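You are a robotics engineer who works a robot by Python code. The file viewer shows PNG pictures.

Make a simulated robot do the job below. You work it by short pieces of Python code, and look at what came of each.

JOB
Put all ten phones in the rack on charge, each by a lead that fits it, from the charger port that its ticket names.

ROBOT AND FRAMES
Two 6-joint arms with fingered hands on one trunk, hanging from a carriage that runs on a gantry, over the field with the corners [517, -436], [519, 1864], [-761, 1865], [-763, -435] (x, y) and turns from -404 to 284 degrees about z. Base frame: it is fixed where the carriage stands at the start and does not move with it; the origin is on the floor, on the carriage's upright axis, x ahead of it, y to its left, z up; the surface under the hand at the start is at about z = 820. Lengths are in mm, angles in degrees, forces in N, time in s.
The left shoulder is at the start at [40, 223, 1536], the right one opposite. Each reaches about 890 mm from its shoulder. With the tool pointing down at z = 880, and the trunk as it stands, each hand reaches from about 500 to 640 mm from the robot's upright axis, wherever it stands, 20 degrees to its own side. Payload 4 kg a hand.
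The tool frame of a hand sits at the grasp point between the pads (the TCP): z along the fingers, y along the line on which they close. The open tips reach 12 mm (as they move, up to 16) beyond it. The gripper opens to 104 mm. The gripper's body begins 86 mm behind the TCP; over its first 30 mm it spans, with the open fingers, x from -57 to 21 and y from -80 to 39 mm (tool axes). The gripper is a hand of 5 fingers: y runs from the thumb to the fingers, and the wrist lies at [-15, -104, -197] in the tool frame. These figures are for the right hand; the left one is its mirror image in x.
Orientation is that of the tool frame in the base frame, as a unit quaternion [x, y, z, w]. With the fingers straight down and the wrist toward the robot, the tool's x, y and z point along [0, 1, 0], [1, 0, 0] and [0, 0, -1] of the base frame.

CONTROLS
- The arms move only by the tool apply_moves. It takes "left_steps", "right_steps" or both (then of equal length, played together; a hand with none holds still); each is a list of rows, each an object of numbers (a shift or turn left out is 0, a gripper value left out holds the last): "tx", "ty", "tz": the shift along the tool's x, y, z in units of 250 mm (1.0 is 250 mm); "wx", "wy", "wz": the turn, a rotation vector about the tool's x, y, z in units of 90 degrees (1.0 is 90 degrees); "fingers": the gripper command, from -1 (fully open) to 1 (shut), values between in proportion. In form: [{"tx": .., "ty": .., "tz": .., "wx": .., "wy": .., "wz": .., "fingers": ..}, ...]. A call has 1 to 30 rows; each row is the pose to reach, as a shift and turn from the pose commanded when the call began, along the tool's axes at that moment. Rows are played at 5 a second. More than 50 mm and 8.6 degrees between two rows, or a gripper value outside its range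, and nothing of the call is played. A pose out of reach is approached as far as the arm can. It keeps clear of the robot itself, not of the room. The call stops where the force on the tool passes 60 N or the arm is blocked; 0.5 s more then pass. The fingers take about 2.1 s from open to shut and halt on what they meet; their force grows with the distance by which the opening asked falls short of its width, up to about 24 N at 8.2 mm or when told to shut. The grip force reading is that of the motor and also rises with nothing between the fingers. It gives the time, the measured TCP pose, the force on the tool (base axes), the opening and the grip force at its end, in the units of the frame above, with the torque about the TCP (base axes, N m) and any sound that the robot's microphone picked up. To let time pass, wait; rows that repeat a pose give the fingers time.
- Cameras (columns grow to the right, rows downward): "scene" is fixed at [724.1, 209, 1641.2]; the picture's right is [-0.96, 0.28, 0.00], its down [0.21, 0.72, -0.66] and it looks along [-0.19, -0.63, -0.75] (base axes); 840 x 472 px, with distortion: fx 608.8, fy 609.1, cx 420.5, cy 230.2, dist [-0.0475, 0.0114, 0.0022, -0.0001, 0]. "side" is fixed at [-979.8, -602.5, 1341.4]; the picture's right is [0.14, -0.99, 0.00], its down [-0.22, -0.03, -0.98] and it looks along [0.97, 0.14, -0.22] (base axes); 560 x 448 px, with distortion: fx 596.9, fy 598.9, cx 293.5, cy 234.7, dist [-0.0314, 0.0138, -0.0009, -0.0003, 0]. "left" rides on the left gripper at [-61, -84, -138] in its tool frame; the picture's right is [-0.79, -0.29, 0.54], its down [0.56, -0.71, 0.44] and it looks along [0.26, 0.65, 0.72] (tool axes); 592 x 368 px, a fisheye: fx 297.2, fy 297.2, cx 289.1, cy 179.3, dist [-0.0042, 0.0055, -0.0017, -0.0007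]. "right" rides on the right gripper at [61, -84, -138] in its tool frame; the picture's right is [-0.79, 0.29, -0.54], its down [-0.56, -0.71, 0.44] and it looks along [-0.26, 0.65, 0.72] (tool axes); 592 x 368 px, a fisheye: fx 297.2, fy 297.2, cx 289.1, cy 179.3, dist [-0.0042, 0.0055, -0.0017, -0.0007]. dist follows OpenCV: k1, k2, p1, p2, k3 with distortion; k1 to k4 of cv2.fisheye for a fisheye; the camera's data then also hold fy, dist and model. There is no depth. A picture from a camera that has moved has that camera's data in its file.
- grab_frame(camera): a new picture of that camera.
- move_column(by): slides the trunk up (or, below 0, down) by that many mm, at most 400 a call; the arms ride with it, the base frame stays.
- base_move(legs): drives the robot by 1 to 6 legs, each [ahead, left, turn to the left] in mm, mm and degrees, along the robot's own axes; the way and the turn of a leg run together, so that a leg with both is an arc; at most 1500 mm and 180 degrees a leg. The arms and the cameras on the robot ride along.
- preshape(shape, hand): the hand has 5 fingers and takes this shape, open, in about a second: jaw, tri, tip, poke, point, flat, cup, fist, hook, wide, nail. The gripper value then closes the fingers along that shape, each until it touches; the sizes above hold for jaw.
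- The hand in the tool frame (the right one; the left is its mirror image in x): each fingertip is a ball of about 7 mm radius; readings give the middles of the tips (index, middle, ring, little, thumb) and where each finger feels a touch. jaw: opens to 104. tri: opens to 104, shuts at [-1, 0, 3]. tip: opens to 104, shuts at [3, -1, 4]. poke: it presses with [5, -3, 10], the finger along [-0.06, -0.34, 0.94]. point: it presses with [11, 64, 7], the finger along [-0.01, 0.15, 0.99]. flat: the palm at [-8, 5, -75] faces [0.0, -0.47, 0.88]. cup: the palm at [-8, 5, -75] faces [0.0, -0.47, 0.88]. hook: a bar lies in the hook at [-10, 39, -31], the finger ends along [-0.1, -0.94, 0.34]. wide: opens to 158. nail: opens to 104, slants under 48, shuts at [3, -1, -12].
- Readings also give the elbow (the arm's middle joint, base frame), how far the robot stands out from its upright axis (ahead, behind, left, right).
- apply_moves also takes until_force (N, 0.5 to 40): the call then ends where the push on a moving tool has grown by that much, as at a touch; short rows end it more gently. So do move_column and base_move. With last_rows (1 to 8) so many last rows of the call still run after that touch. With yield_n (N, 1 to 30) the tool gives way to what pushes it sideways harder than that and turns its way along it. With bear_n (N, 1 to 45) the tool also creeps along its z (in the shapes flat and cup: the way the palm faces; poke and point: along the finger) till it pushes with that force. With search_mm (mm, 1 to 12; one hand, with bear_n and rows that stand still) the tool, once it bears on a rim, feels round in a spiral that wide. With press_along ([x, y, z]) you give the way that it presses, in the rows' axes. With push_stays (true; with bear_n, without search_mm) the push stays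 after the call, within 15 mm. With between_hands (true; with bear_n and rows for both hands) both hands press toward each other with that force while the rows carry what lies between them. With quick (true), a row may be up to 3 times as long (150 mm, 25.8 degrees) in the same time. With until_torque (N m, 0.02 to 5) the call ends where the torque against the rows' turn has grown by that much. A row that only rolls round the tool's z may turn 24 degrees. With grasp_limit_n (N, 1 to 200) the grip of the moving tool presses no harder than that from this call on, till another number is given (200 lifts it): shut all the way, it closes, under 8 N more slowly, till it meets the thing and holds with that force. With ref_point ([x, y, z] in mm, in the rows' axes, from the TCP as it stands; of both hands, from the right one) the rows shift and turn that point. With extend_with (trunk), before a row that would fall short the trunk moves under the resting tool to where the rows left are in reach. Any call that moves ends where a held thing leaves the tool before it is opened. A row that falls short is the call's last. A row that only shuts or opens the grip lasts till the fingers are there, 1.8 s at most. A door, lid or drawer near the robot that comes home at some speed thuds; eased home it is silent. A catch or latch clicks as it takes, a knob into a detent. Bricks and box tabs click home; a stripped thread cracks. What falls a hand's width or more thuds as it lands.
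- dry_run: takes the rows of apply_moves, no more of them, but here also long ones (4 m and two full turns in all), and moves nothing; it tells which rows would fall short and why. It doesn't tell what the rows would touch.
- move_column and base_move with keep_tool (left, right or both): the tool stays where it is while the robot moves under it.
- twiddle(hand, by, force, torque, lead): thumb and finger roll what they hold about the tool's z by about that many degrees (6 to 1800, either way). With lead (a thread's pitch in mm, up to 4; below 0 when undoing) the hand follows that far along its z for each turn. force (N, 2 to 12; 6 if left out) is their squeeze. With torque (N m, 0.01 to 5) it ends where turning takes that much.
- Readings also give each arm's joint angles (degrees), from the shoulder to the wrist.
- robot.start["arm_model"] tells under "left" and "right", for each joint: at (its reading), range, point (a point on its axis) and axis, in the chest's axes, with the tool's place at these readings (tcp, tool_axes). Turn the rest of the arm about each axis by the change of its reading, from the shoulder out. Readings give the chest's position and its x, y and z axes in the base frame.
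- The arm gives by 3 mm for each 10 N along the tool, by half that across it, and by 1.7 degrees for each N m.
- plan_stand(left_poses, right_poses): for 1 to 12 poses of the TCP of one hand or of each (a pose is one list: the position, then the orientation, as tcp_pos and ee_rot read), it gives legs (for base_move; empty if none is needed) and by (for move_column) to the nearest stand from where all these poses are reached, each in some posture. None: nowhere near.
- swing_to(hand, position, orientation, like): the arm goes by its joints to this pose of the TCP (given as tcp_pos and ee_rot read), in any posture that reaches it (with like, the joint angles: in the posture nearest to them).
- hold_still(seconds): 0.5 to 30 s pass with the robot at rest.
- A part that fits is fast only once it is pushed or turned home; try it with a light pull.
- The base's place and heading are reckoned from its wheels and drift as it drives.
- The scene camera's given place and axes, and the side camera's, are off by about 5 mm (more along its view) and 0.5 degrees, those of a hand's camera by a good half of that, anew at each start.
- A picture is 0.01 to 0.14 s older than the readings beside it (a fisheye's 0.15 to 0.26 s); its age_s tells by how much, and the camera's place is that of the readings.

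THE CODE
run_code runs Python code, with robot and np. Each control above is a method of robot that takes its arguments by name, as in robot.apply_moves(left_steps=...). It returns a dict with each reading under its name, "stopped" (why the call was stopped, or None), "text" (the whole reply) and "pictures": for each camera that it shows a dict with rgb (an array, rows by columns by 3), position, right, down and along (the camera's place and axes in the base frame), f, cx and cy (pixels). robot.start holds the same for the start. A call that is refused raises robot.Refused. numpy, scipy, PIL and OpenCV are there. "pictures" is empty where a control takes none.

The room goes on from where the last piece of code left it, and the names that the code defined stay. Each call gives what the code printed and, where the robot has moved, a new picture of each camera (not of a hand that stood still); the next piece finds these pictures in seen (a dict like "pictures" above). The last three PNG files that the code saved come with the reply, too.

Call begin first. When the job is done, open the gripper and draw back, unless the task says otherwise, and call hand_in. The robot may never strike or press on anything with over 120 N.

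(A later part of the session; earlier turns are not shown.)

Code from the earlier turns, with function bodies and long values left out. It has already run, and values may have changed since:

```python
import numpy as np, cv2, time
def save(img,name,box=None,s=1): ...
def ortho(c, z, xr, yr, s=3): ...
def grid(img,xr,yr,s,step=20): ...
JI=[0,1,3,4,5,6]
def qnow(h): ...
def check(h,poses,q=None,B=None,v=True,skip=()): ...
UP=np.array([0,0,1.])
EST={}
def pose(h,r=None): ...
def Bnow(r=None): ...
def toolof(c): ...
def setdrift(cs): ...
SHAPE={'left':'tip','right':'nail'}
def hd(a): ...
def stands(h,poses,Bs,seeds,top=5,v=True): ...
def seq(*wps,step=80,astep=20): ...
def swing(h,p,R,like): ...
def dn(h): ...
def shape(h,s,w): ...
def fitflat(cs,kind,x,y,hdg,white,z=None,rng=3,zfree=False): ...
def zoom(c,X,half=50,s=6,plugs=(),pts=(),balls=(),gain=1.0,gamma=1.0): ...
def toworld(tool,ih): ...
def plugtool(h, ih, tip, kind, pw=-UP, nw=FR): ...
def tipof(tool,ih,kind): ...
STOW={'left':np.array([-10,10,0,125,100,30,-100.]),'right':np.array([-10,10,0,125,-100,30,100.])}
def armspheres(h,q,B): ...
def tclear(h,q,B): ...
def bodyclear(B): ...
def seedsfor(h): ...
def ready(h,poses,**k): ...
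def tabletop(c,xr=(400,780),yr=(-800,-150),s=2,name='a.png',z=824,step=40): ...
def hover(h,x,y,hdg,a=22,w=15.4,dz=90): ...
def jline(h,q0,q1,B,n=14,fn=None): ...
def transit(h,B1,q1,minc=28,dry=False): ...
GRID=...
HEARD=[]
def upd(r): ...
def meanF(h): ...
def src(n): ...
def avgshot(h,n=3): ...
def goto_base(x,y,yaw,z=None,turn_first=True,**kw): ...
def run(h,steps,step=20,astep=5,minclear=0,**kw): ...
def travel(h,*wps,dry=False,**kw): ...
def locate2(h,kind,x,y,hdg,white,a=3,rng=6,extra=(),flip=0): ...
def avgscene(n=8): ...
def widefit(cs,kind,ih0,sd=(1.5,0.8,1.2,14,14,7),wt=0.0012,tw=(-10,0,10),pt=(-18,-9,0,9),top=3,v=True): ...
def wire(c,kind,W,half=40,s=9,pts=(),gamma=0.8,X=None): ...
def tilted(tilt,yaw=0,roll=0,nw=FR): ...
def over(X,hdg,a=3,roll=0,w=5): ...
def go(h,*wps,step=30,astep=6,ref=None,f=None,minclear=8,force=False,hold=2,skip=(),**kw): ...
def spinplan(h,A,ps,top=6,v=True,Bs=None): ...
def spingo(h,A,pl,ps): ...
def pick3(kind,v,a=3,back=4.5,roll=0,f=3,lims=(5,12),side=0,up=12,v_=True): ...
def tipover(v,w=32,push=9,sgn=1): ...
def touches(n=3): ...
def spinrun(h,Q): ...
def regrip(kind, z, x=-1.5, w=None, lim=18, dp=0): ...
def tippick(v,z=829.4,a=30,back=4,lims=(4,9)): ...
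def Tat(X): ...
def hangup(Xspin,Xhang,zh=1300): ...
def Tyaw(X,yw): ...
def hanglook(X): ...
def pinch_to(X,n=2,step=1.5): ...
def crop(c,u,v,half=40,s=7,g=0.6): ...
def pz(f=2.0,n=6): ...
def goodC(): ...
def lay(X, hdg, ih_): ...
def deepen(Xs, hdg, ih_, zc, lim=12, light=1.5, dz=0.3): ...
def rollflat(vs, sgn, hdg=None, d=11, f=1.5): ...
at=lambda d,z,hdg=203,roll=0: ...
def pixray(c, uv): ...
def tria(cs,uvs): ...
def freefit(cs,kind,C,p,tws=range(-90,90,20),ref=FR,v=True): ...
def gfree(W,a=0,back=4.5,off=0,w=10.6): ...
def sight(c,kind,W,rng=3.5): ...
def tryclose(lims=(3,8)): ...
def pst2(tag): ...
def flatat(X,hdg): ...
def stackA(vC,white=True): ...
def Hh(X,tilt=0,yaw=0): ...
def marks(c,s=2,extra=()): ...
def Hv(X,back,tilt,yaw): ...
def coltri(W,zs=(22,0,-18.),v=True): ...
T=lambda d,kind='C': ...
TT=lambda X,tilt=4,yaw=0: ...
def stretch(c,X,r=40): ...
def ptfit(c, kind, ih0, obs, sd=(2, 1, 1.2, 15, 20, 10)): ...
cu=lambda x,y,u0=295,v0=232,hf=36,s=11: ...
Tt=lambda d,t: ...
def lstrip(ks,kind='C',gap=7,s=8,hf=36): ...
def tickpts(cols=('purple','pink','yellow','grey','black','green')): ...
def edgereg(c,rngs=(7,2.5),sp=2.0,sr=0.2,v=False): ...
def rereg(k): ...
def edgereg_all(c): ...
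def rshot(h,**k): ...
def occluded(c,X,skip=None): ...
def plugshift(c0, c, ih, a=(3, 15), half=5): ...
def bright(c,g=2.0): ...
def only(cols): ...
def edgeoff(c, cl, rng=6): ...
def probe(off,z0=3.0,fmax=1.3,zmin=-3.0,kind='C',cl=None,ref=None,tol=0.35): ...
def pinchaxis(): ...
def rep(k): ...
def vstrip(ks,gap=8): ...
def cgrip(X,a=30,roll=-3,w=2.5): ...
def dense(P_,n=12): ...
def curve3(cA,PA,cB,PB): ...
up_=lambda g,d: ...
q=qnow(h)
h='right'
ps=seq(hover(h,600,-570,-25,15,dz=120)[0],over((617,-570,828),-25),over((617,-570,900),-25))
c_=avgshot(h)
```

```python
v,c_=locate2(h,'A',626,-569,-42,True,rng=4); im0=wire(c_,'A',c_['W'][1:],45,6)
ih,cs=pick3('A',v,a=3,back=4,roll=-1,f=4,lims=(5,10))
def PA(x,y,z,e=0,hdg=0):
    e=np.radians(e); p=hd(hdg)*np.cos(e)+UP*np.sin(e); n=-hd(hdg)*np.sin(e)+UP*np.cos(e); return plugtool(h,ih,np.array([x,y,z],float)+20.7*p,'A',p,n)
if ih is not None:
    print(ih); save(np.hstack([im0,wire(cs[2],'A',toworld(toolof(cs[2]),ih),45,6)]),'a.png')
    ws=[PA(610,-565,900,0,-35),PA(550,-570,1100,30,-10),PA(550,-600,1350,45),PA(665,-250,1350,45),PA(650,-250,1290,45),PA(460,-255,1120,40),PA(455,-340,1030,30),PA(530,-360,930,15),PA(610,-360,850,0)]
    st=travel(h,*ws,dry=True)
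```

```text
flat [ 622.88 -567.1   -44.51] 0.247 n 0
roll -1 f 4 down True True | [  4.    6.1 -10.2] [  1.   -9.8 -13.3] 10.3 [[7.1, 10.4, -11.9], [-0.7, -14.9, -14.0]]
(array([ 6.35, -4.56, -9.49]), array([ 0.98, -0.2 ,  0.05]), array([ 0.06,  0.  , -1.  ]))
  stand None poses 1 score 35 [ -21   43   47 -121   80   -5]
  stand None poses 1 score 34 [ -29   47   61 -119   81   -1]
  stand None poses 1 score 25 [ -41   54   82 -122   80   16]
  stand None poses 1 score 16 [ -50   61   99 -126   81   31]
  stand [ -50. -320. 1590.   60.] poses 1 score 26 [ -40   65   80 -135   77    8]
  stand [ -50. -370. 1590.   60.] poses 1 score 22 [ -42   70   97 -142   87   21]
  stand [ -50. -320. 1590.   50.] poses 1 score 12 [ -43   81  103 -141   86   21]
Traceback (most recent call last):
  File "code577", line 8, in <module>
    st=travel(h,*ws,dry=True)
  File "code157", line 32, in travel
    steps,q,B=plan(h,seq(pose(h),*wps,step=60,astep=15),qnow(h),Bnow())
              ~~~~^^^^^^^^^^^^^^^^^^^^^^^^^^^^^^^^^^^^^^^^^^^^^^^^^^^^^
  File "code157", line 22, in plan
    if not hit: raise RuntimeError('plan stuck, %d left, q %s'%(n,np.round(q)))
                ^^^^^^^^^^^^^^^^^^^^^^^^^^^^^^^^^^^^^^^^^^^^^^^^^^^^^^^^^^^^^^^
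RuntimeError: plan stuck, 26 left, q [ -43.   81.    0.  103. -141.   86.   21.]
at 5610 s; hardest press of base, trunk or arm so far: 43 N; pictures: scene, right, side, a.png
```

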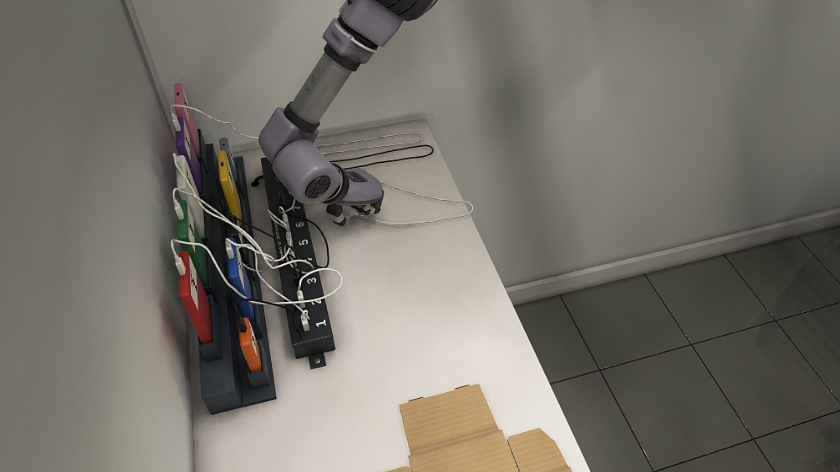

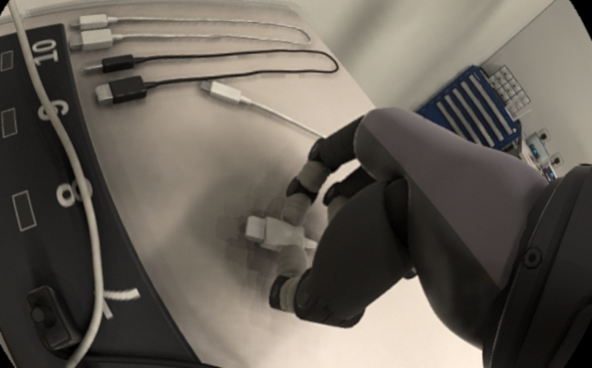

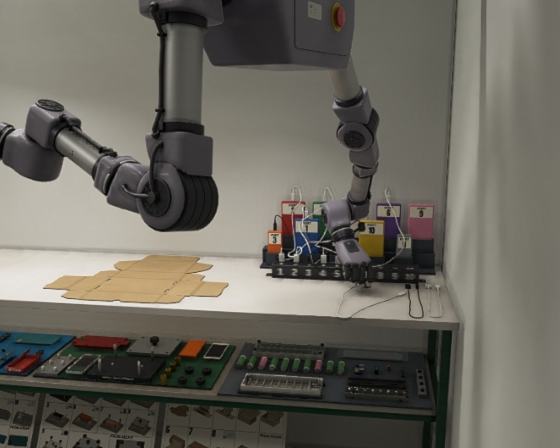

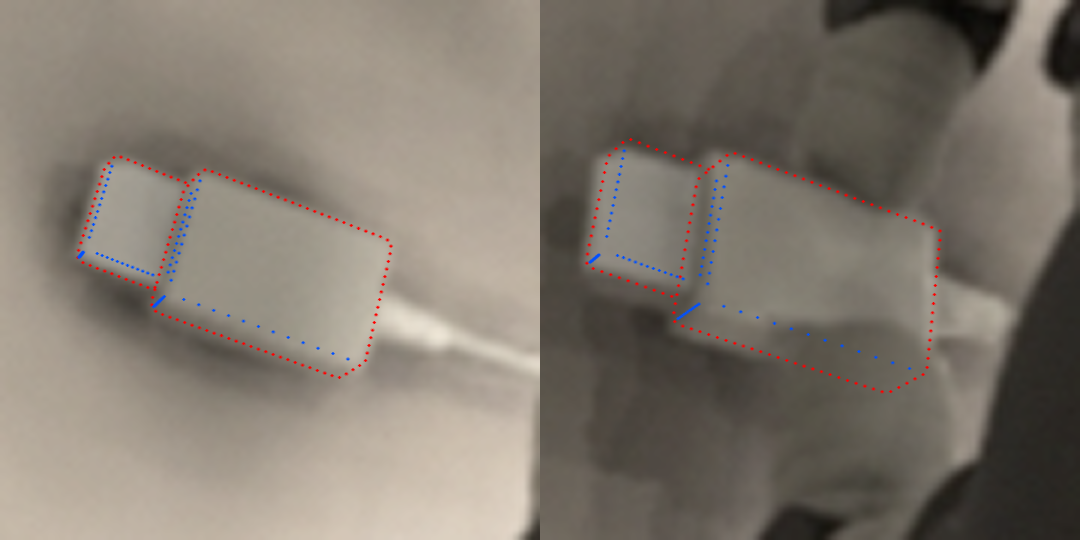

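```python
import time; t0=time.time()
for hg,e in ((90,0),(90,25),(60,30),(120,0),(90,-25)):
    ps=seq(PA(550,-600,1340,e,hg),PA(650,-250,1340,e,hg),PA(440,-255,1120,e,hg)); o=stands(h,ps,GRID[h],[np.array([-20,40,0,80,-120,80,60.]),np.array([0,20,0,70,-30,60,0.])],v=False); print(hg,e,[(round(x[0]),x[1].tolist(),np.round(x[5][JI]).astype(int).tolist()) for x in o[:2]])
print(time.time()-t0)
```

```text
90 0 [(26, [0.0, 130.0, 1590.0, 0.0], [64, 49, 30, 41, -70, -31]), (17, [0.0, 80.0, 1590.0, 0.0], [41, 52, 61, 50, -75, -11])]
90 25 [(0, [50.0, -70.0, 1540.0, 0.0], [8, 79, 96, 93, -60, 24]), (-1, [50.0, -70.0, 1490.0, 0.0], [14, 80, 96, 94, -66, 26])]
60 30 [(30, [0.0, 130.0, 1590.0, 0.0], [57, 53, 32, 57, -68, 5]), (25, [0.0, 80.0, 1590.0, 0.0], [31, 59, 63, 66, -65, 27])]
120 0 [(18, [150.0, 80.0, 1590.0, -20.0], [58, 41, 33, -123, 88, 110]), (18, [150.0, 80.0, 1590.0, -20.0], [58, 41, 33, -123, 88, 110])]
90 -25 [(22, [0.0, 180.0, 1590.0, 0.0], [48, 49, 47, 30, -58, -28]), (20, [-50.0, 130.0, 1490.0, 10.0], [39, 64, 63, 37, -69, -13])]
16.290459632873535
at 5610 s; hardest press of base, trunk or arm so far: 43 N; pictures: none, as the robot has not moved
```

```python
ws=[PA(610,-560,900,0,-35),PA(570,-480,1050,0,0),PA(550,-250,1110,0,30),PA(540,30,1110,0,40)]
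st=travel(h,*ws,dry=True); run(h,st,step=20); upd(robot.hold_still(seconds=1)); print(*touches(2))
```

```text
stand None poses 3 score 29 [ -35   52   79 -121   86    5]
  stand [ -50. -320. 1590.   70.] poses 5 score 13 [ -20   60   91 -141  102  -28]
  stand [   0. -320. 1590.   80.] poses 1 score 18 [ -34   69  102 -130   96  -12]
  stand [   0. -270. 1590.   80.] poses 1 score 14 [ -33   68  103 -132   98  -14]
  stand [   0. -220. 1590.   80.] poses 1 score 16 [ -32   66  103 -134   99  -16]
  stand [ -50. -270. 1590.   90.] poses 2 score 10 [ -13   60   84 -140  105  -31]
  stand [ -50. -270. 1590.  100.] poses 1 score 20 [ -24   69   78 -126   94  -25]
[  4.8   6.  -11.6] [  1.3  -9.6 -12.1] 9.9 [[7.0, 9.2, -11.8], [-0.7, -15.2, -13.4]]
at 5644 s; hardest press of base, trunk or arm so far: 43 N; pictures: scene, right, left, side
```

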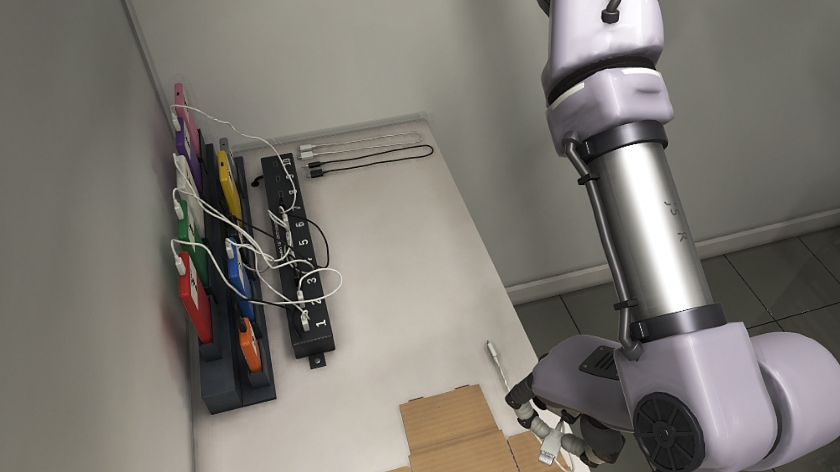

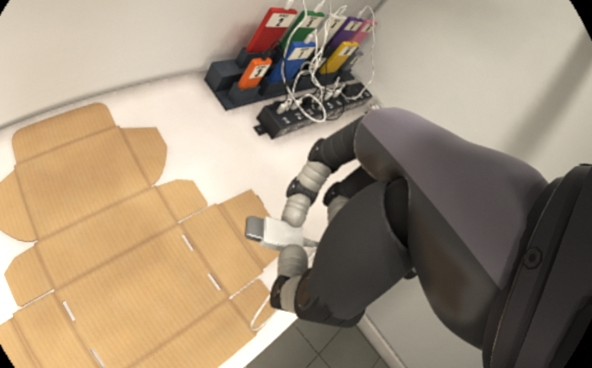

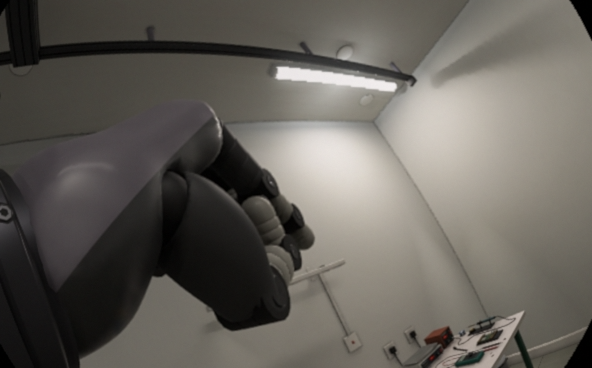

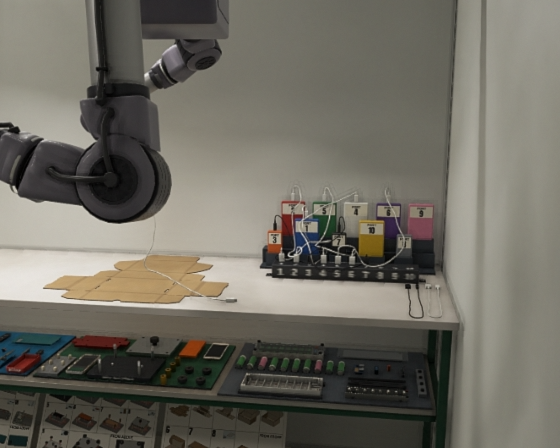

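```python
ws=[PA(560,-130,1080,0,15),PA(570,-260,980,0,-10),PA(560,-310,900,0,-30)]
travel(h,*ws,step=20); upd(robot.hold_still(seconds=1)); c_=rshot(h,wide=True); s1=avgscene(); print(c_['n'],Bnow(),np.round(qnow(h)),*touches(2))
if c_['n']>=5: setdrift([c_])
tabletop(s1,xr=(380,720),yr=(-460,-60),s=2.5,step=20)
```

```text
stand [ -50. -320. 1590.  100.] poses 6 score 12 [ -39   54   47 -101   73  -16]
  stand [   0. -420. 1540.  100.] poses 2 score 29 [ -27   48   41 -101   79   -1]
3 [  -0.9  -423.73 1540.9    99.85] [ -26.   48.    0.   41. -102.   79.   -1.] [  6.1   6.5 -11.3] [  1.  -10.2 -12.8] 9.4 [[7.4, 9.3, -12.2], [0.2, -15.1, -12.9]]
at 5660 s; hardest press of base, trunk or arm so far: 43 N; pictures: scene, right, left, side, a.png
```

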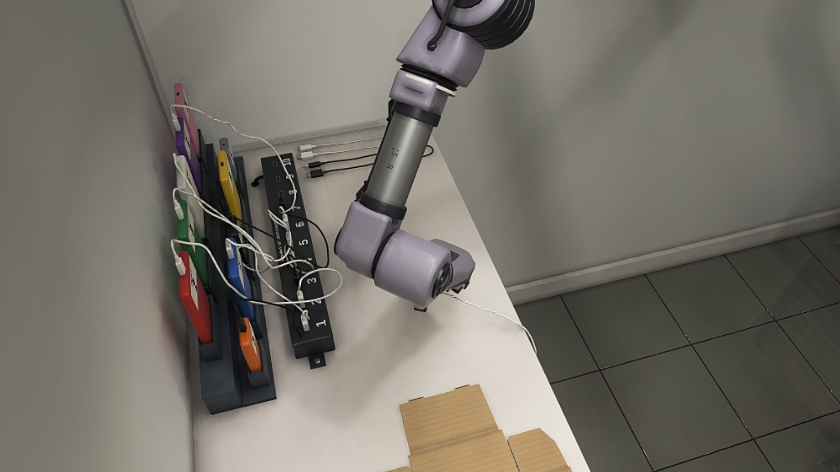

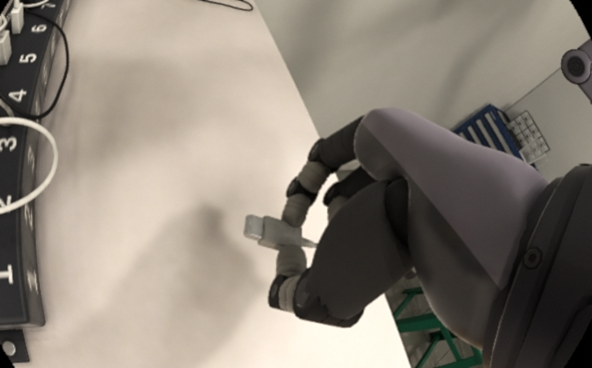

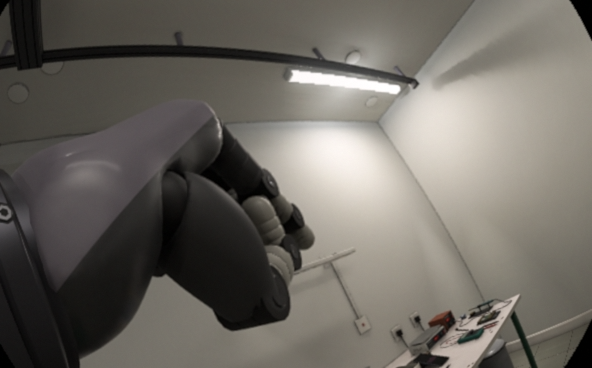

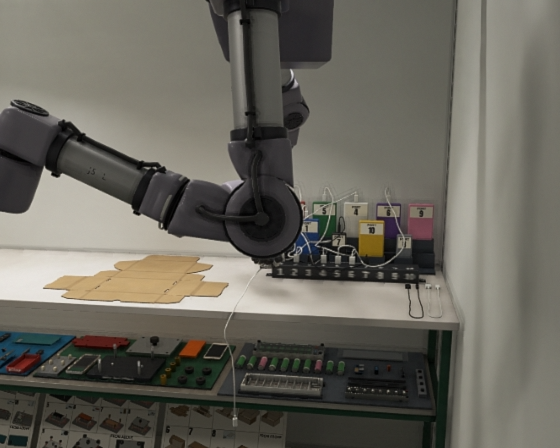

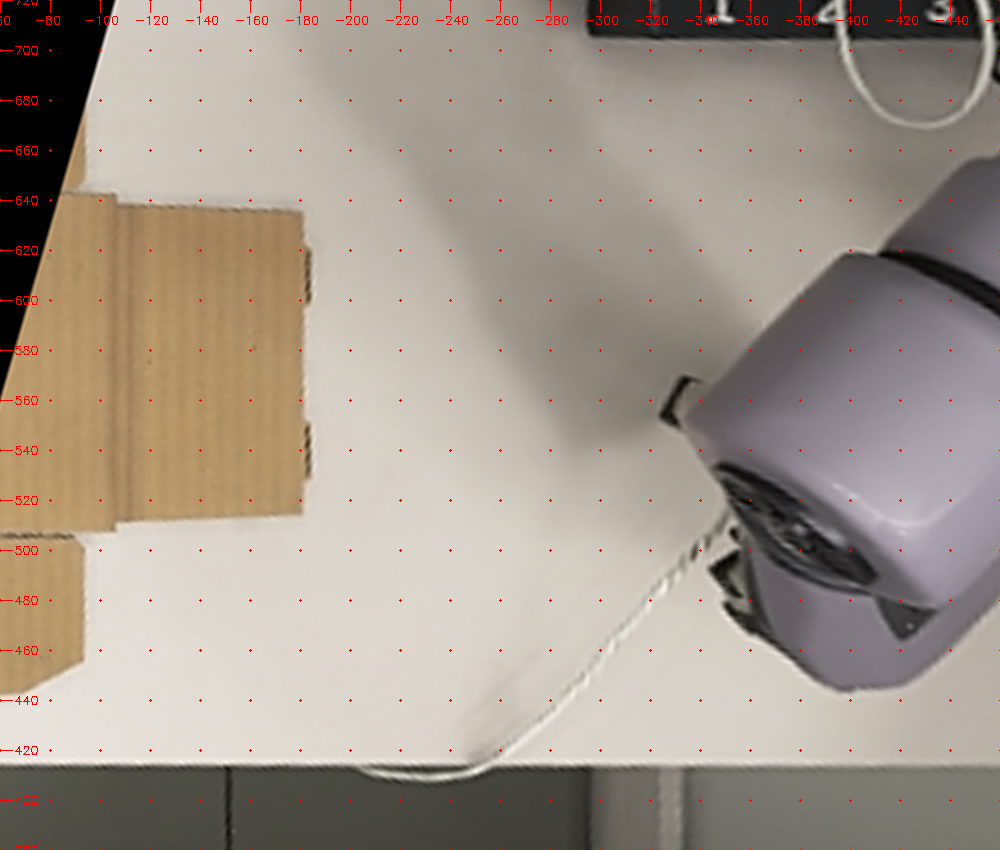

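```python
print(HEARD[-1]); ws=[PA(570,-320,1000,0,0),PA(600,-360,1120,0,20),PA(660,-480,1130,0,25)]
st=travel(h,*ws,dry=True); run(h,st,step=15); upd(robot.hold_still(seconds=1)); print(*touches(2),meanF(h))
```

```text
(5530.4, 'heard: snap')
  stand [   0. -370. 1590.   80.] poses 4 score 20 [ -38   70   87 -120   87   -9]
  stand [ -50. -370. 1590.   70.] poses 3 score 11 [ -48   87   80 -111   71  -29]
  stand [ -50. -420. 1590.   70.] poses 1 score 24 [ -38   82   77 -118   77  -35]
[  5.5   5.7 -12.2] [  1.  -10.  -12.4] 9.9 [[7.4, 9.3, -12.2], [0.6, -15.0, -14.2]] [-0.34  0.04 -0.44]
at 5680 s; hardest press of base, trunk or arm so far: 43 N; pictures: scene, right, left, side
```

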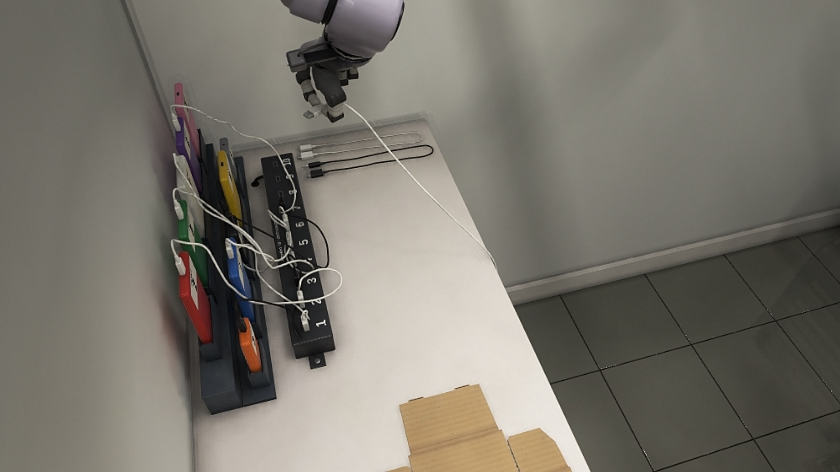

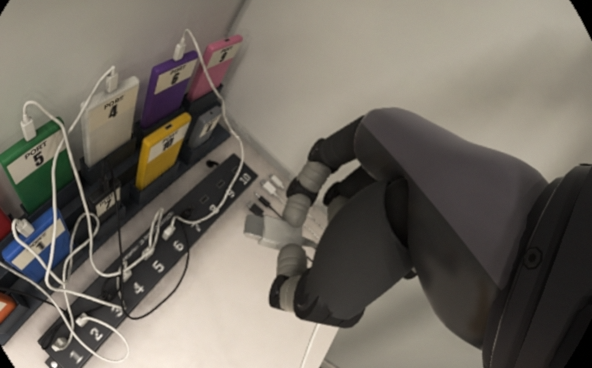

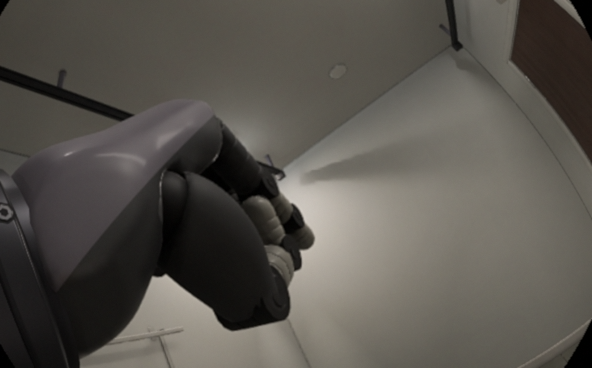

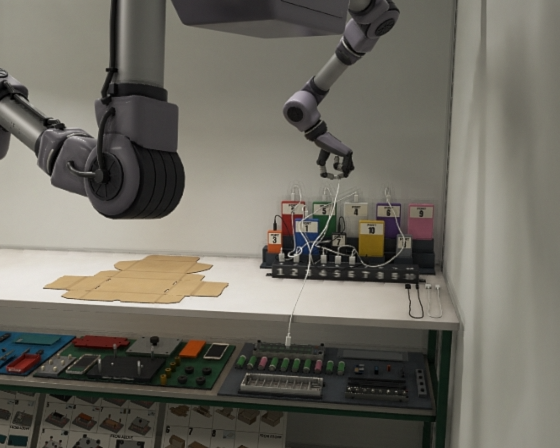

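```python
pw,nw=tilted(0); A_=PA(600,-430,1060,0,10); travel(h,A_,step=15); A_=pose(h)
ps=seq(Tat((590,-430,1100)),Tat((560,-420,1310)),Tat((600,-290,1310)),Tat((560,-290,1200))); pl=spinplan(h,A_,ps)
if pl is not None and pl[0]>=8:
    spingo(h,A_,pl,ps); go(h,Tat((540,-420,1200)),Tat((500,-410,1320)),step=8); upd(robot.hold_still(seconds=2)); print(*touches(2),HEARD[-1])
```

```text
stand None poses 2 score 16 [ -13   56   73 -141   99  -30]
stands 3703 [32, 32, 32]
at 5682 s; hardest press of base, trunk or arm so far: 43 N; pictures: scene, right, side
```

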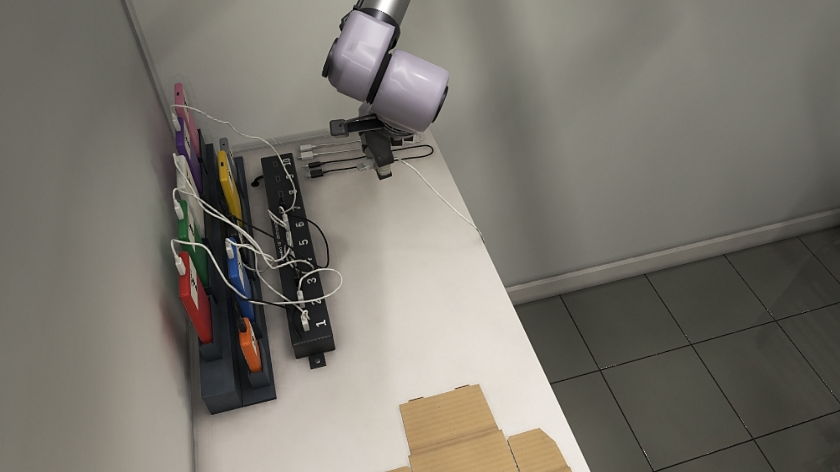

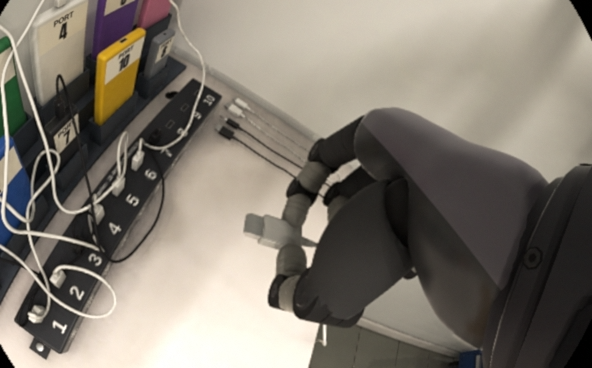

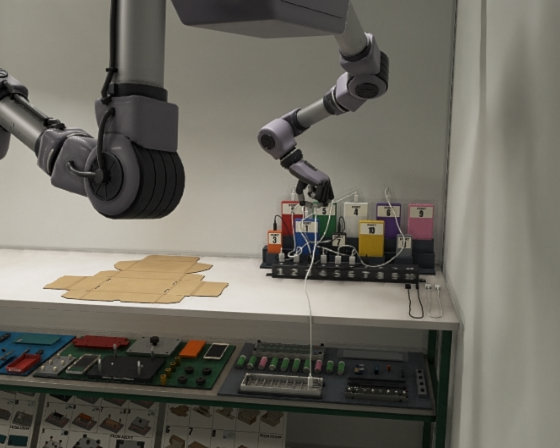

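```python
print(src('spinpath')); print(src('spinrun')); print(src('trackq'))
out=stands(h,ps,GRID[h],seedsfor(h),v=False)
for sg in (1,-1):
    for o in [o for o in out if np.sign(o[5][5])==sg][:3]: print(round(o[0]),o[1],np.round(o[5][JI]).astype(int),np.round(o[6][JI]).astype(int))
print({k:(GRID[h][:,i].min(),GRID[h][:,i].max()) for i,k in enumerate('xyzt')},robot.start['arm_model'][h]['range'])
```

```text
#334 def spinpath(h,q0,q1,B,rise=20,n=None):
    # wrist joints run straight, the arm keeps the pinch on a line
    P0,P1=pinchof(h,q0,B),pinchof(h,q1,B); n=n or int(max(np.abs(q1-q0).max()/4,np.linalg.norm(P1-P0)/15,4)); q=q0.copy(); Q=[]; ix=[0,1,3]
    for s in np.linspace(0,1,n+1)[1:]:
        q=q.copy(); q[4:]=q0[4:]+(q1[4:]-q0[4:])*s; X=P0+(P1-P0)*s+[0,0,rise*np.sin(np.pi*s)]
        for it in range(12):
            e=X-pinchof(h,q,B)
            if np.linalg.norm(e)<0.3: break
            J=np.stack([(pinchof(h,q+np.eye(7)[j]*0.2,B)-(X-e))/0.2 for j in ix],1); q[ix]+=np.clip(np.linalg.solve(J.T@J+0.05*np.eye(3),J.T@e),-8,8)
        if np.linalg.norm(e)>3: return None,-1,-1
        Q.append(q)
    Q=np.array(Q); m=marginb(h,Q).min(); cl=min(min(clearance(h,*armspheres(h,q,B),q,B)[0],tclear(h,q,B)) for q in Q[::2])
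    return Q,m,cl

#379 def spinrun(h,Q):
    B=Bnow(); EST[h]=None; far=np.abs(Q[:,5])>=19
    def rows(Qs,astep=6,tol=14):
        if len(Qs)==0: return
        ps=seq(mpose(h),*[armspheres(h,q,B) for q in Qs],step=40,astep=astep)[1:]; r=play(h,ps+[ps[-1]]*2); EST[h]=None
        if r['stopped'] or np.abs(qnow(h)-Qs[-1]).max()>tol: raise RuntimeError('spin off %s %s %s'%(r['stopped'],np.round(qnow(h)),np.round(Qs[-1])))
    if far.all(): rows(Q); return
    i=np.argmin(far); j=min(len(far)-np.argmin(far[::-1])+1,len(Q)-1); rows(Q[:i]); rows(Q[i+1:j+1:2],8.4,22); rows(Q[j+1:])

#157 def trackq(h,p,R,q,B0,B1,tf):
    m=99; oh=other(h); qo=qnow(oh)
    for B in bpath(B0,np.array(B1,float),tf):
        Q,E=ikb(h,p,R,B,q,20)
        if E[0]>1.5 or np.abs(Q[0]-q).max()>35: return -1,q
        q=Q[0]; m=min(m,marginb(h,Q)[0],abs(q[5])*1.5,armclear(h,Q,B[None])[0]/2,tclear(oh,qo,B)-20,bodyclear(B)-20)
    return m,q

50 [ -50.   30. 1390.    0.] [ 23  36  52 -46  60  -2] [ 13  35  91 -65  37  28]
50 [ -50.   30. 1390.    0.] [ 23  36  52 -46  60  -2] [ 13  35  91 -65  37  28]
50 [ -50.   30. 1340.    0.] [ 22  39  60 -47  56   6] [ 17  39  94 -70  37  39]
24 [   0.   30. 1340.  -10.] [  24   38   85  116  -52 -147] [  19   26  120   76  -48 -106]
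24 [   0.   30. 1340.  -10.] [  24   38   84  116  -52 -147] [  19   26  120   76  -48 -106]
24 [   0.   30. 1340.  -10.] [  24   38   84  116  -52 -147] [  19   26  120   76  -48 -106]
{'x': (np.float64(-50.0), np.float64(200.0)), 'y': (np.float64(-420.0), np.float64(180.0)), 'z': (np.float64(1340.0), np.float64(1590.0)), 't': (np.float64(-40.0), np.float64(100.0))} [[-66.0, 170.0], [-23.0, 147.0], [0.0, 0.0], [2.0, 144.0], [-164.0, 164.0], [-115.0, 115.0], [-172.0, 172.0]]
at 5682 s; hardest press of base, trunk or arm so far: 43 N; pictures: none, as the robot has not moved
```

```python
t0=time.time(); best=None
for A_ in (PA(570,-470,980,0,10),PA(560,-450,1000,-30,20),PA(600,-450,960,-20,40)):
    print(check(h,seq(pose(h),A_),v=False))
    X=tipof(A_,ih,'A'); ps=seq(Tat((X[0]-20,X[1],1050)),Tat((540,-430,1310)),Tat((600,-300,1310))); pl=spinplan(h,A_,ps)
    if pl is not None and pl[0]>=10: best=(A_,ps,pl); break
print(time.time()-t0)
```

```text
{'n': 3, 'bad': None, 'margin': 15, 'jump': 5, 'clear': (137.0, 'wally', 22, 2), 'q': array([ -15.,   48.,    0.,   66., -149.,   89.,  -31.])}
stands 2882 [30, 30, 30]
{'n': 3, 'bad': None, 'margin': 9, 'jump': 19, 'clear': (142.6, 'wally', 22, 0), 'q': array([   3.,   45.,    0.,   46., -155.,  105.,  -68.])}
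stands 3278 [30, 30, 30]
10.7 [ -48. -420. 1589.   70.] [  50. -120. 1540.    0.] (30, 99, 6, 11, 21) [   2   46   47 -151  104  -69] [ -44   26   90   66   57 -106]
10.7 [ -48. -420. 1589.   70.] [   0. -120. 1490.    0.] (31, 99, 6, 11, 21) [   2   46   47 -151  104  -69] [ -44   26   90   66   57 -106]
63.21087718009949
at 5682 s; hardest press of base, trunk or arm so far: 43 N; pictures: none, as the robot has not moved
```

```python
ws=[PA(660,-380,1110,0,25),PA(760,-250,1150,0,40),PA(825,-185,1190,0,45)]
st=travel(h,*ws,dry=True); run(h,st,step=10); upd(robot.hold_still(seconds=1)); print(*touches(2),meanF(h),HEARD[-1])
```

```text
stand [  50. -320. 1590.   70.] poses 5 score 16 [  -6   64   81 -148   99  -55]
  stand [   0. -320. 1590.   80.] poses 2 score 21 [   0   71   54 -143   86  -72]
[  5.9   6.4 -13.1] [  1.4  -9.  -13.6] 9.8 [[7.4, 9.3, -12.2], [0.1, -15.3, -14.0]] [-0.38 -0.06 -0.15] (5530.4, 'heard: snap')
at 5700 s; hardest press of base, trunk or arm so far: 43 N; pictures: scene, right, left, side
```

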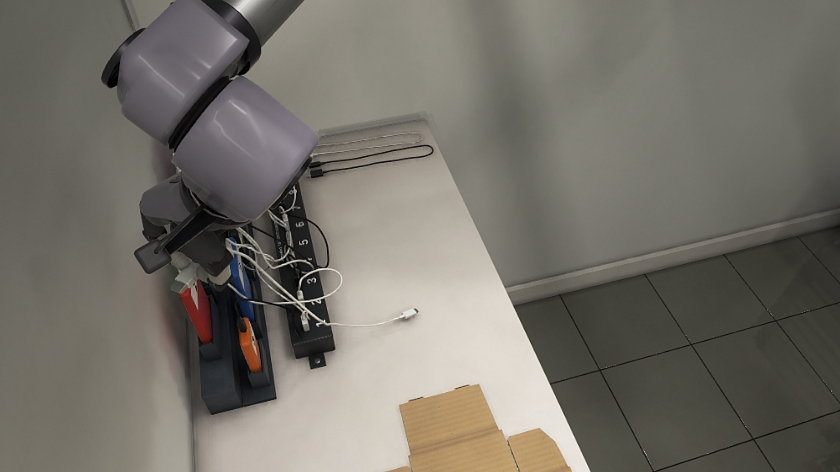

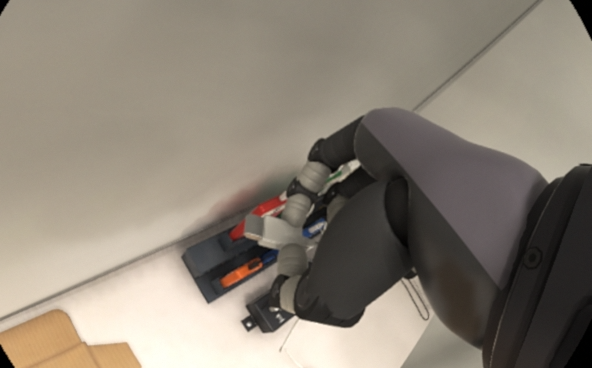

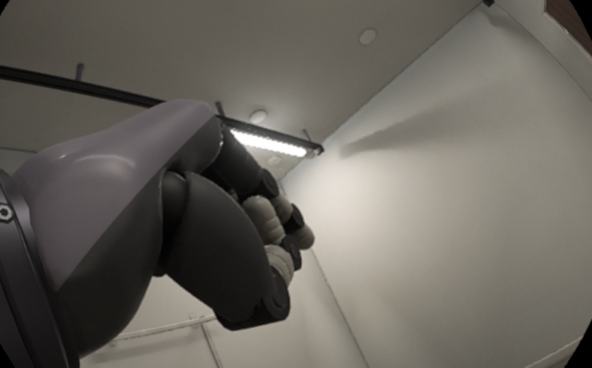

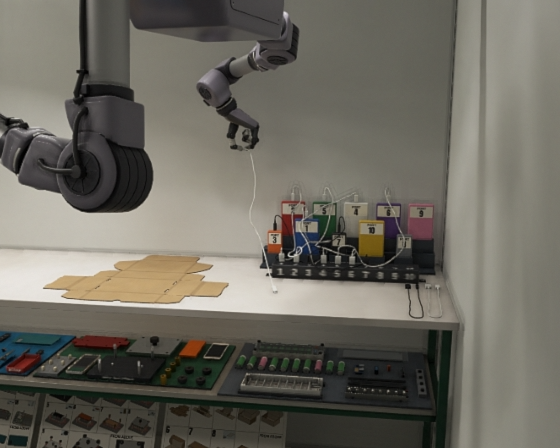

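```python
ws=[PA(760,-150,1140,0,80),PA(660,-140,1050,0,125),PA(570,-200,960,0,165),PA(575,-275,880,0,190)]
st=travel(h,*ws,dry=True); run(h,st,step=15); upd(robot.hold_still(seconds=1)); c_=avgshot(h); s1=avgscene(); print(c_['n'],*touches(2),meanF(h),HEARD[-1])
save(np.hstack([grid(ortho(k,824,(440,760),(-420,-140),2.5),(440,760),(-420,-140),2.5,20) for k in (s1,c_)]),'a.png')
```

```text
stand [ -50. -270. 1590.   80.] poses 6 score 18 [ -42   76   75 -146   30  -86]
  stand [ -50. -420. 1490.   80.] poses 3 score 24 [ -30   70   78 -123   21 -146]
  stand [   0. -420. 1490.   80.] poses 1 score 19 [ -36   66   86 -128   16 -153]
Traceback (most recent call last):
  File "code586", line 2, in <module>
    st=travel(h,*ws,dry=True); run(h,st,step=15); upd(robot.hold_still(seconds=1)); c_=avgshot(h); s1=avgscene(); print(c_['n'],*touches(2),meanF(h),HEARD[-1])
  File "code157", line 32, in travel
    steps,q,B=plan(h,seq(pose(h),*wps,step=60,astep=15),qnow(h),Bnow())
              ~~~~^^^^^^^^^^^^^^^^^^^^^^^^^^^^^^^^^^^^^^^^^^^^^^^^^^^^^
  File "code157", line 22, in plan
    if not hit: raise RuntimeError('plan stuck, %d left, q %s'%(n,np.round(q)))
                ^^^^^^^^^^^^^^^^^^^^^^^^^^^^^^^^^^^^^^^^^^^^^^^^^^^^^^^^^^^^^^^
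RuntimeError: plan stuck, 2 left, q [ -36.   66.    0.   86. -128.   16. -153.]
at 5700 s; hardest press of base, trunk or arm so far: 43 N; pictures: none, as the robot has not moved
```

```python
GRIDR0=GRID['right']; ext=np.array([[x,y,z,t] for x in (-50,0,50,100,150) for y in range(-420,-100,50) for z in (1390,1490,1590) for t in (110,120,130,140)],float); ext=ext[[bodyclear(B)>50 and tclear('left',STOW['left'],B)>70 for B in ext]]; print(len(ext)); GRID['right']=np.vstack([GRIDR0[GRIDR0[:,3]>=50],ext])
st=travel(h,*ws,dry=True); run(h,st,step=15); upd(robot.hold_still(seconds=1)); c_=avgshot(h); s1=avgscene(); print(c_['n'],*touches(2),meanF(h),HEARD[-1])
save(np.hstack([grid(ortho(k,824,(440,760),(-420,-140),2.5),(440,760),(-420,-140),2.5,20) for k in (s1,c_)]),'a.png')
```

```text
420
  stand [ -50. -270. 1590.   80.] poses 6 score 18 [ -42   76   75 -146   30  -86]
  stand [ -50. -420. 1490.   80.] poses 3 score 24 [ -30   70   78 -123   21 -146]
  stand [   0. -420. 1490.   80.] poses 1 score 19 [ -36   66   86 -128   16 -153]
Traceback (most recent call last):
  File "code587", line 2, in <module>
    st=travel(h,*ws,dry=True); run(h,st,step=15); upd(robot.hold_still(seconds=1)); c_=avgshot(h); s1=avgscene(); print(c_['n'],*touches(2),meanF(h),HEARD[-1])
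  File "code157", line 32, in travel
    steps,q,B=plan(h,seq(pose(h),*wps,step=60,astep=15),qnow(h),Bnow())
              ~~~~^^^^^^^^^^^^^^^^^^^^^^^^^^^^^^^^^^^^^^^^^^^^^^^^^^^^^
  File "code157", line 22, in plan
    if not hit: raise RuntimeError('plan stuck, %d left, q %s'%(n,np.round(q)))
                ^^^^^^^^^^^^^^^^^^^^^^^^^^^^^^^^^^^^^^^^^^^^^^^^^^^^^^^^^^^^^^^
RuntimeError: plan stuck, 2 left, q [ -36.   66.    0.   86. -128.   16. -153.]
at 5700 s; hardest press of base, trunk or arm so far: 43 N; pictures: none, as the robot has not moved
```

```python
ws=[PA(740,-170,1140,0,20),PA(640,-170,1060,0,-30),PA(585,-215,980,0,-90),PA(575,-255,920,0,-140),PA(575,-275,880,0,-170)]
st=travel(h,*ws,dry=True); run(h,st,step=15); upd(robot.hold_still(seconds=1)); c_=avgshot(h); s1=avgscene(); print(c_['n'],*touches(2),meanF(h),HEARD[-1])
save(np.hstack([grid(ortho(k,824,(440,760),(-420,-140),2.5),(440,760),(-420,-140),2.5,20) for k in (s1,c_)]),'a.png')
```

```text
stand [   0. -270. 1590.   80.] poses 18 score 10 [-16  32  13 -33  53  45]
0 [  6.    5.7 -11.6] [  2.2  -9.1 -13. ] 9.4 [[7.4, 9.3, -12.2], [0.1, -14.8, -13.7]] [ 0.22  0.24 -0.28] (5530.4, 'heard: snap')
at 5717 s; hardest press of base, trunk or arm so far: 43 N; pictures: scene, right, left, side, a.png
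```

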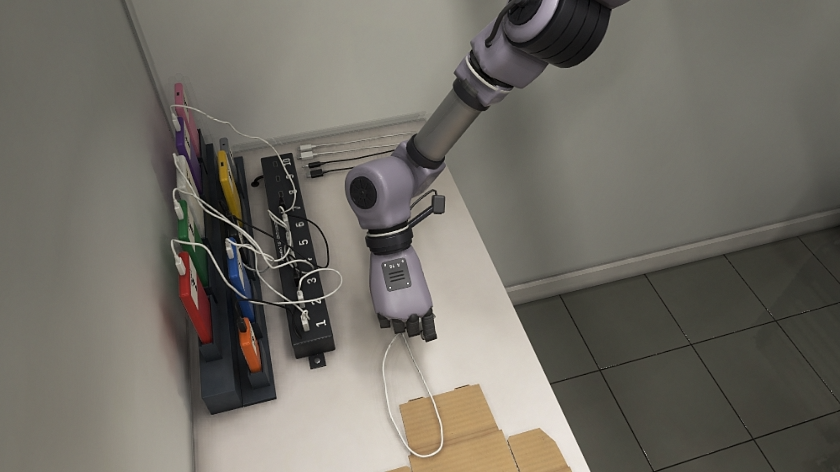

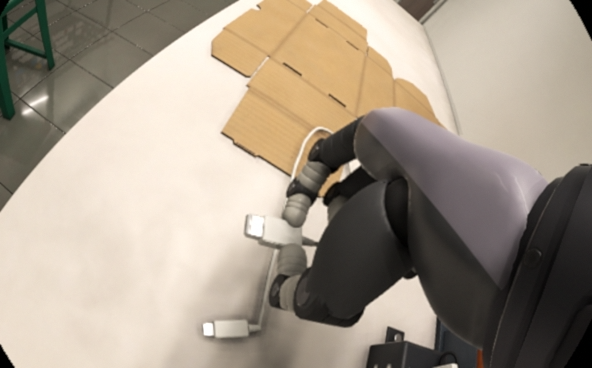

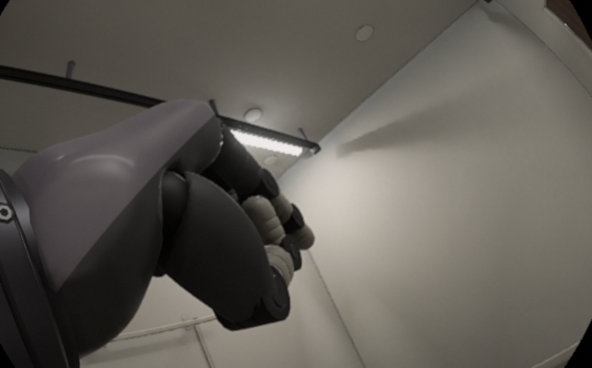

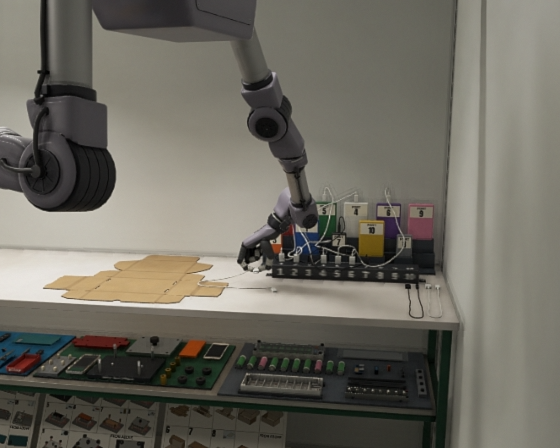

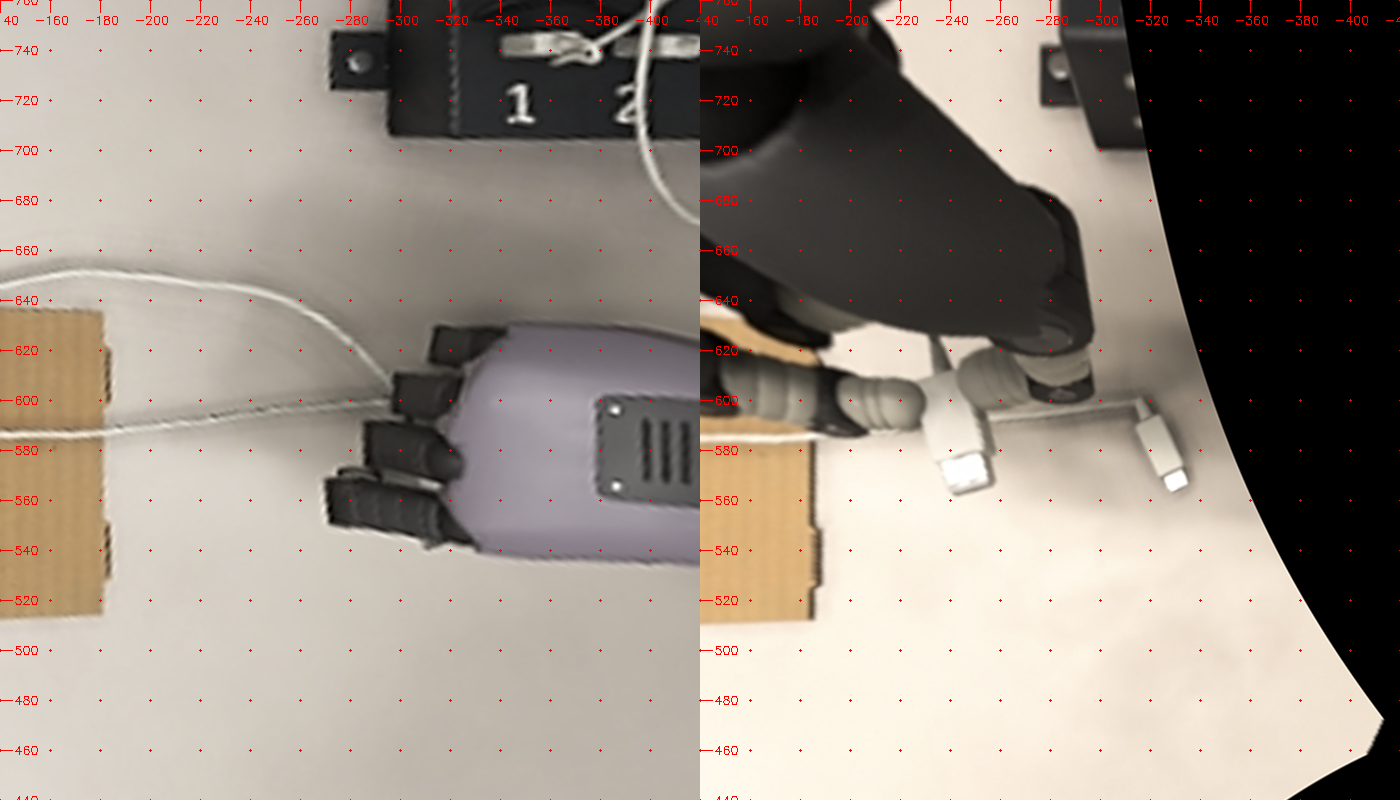

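```python
upd(robot.move_column(by=-100.0,keep_tool=h)); EST[h]=None; print(np.round(qnow(h)))
go(h,flatat(np.array([581,-323,850.])-25*hd(207)+22*np.cross(UP,hd(207)),207),minclear=0); c1=avgshot(h); EST[h]=None; vC,sC=fitflat([c1],'C',581,-323,207,True,rng=6); print(vC,sC,c1['n'])
i2=widefit([c1],'A',ih,sd=(1.2,0.8,0.8,6,8,5),pt=(-8,0,8),tw=(-6,0,6)); print(ih,i2)
save(np.hstack([wire(c1,'A',toworld(toolof(c1),i2),45,7),zoom(c1,np.array([vC[0],vC[1],823.]),45,7,[('C',np.array([vC[0],vC[1],822.9]),hd(vC[2]),UP)])]),'a.png')
```

```text
[-50.  46.   0.  64. -15.  30.  54.]
[ 581.98 -320.37  207.84] 0.2959911558192729 0
 wide [(0.314, [0.9, -0.9, 0.7, 5.5, 2.3, 4.7]), (0.314, [0.5, -0.7, 0.2, 3.8, 4.2, 2.2]), (0.286, [1.0, -0.6, 0.1, -3.5, -1.0, 0.3])]
(array([ 6.35, -4.56, -9.49]), array([ 0.98, -0.2 ,  0.05]), array([ 0.06,  0.  , -1.  ])) (array([  7.36,  -4.1 , -10.02]), array([ 0.96, -0.28,  0.09]), array([ 0.12,  0.09, -0.99]))
at 5722 s; hardest press of base, trunk or arm so far: 43 N; pictures: scene, right, left, side, a.png
```

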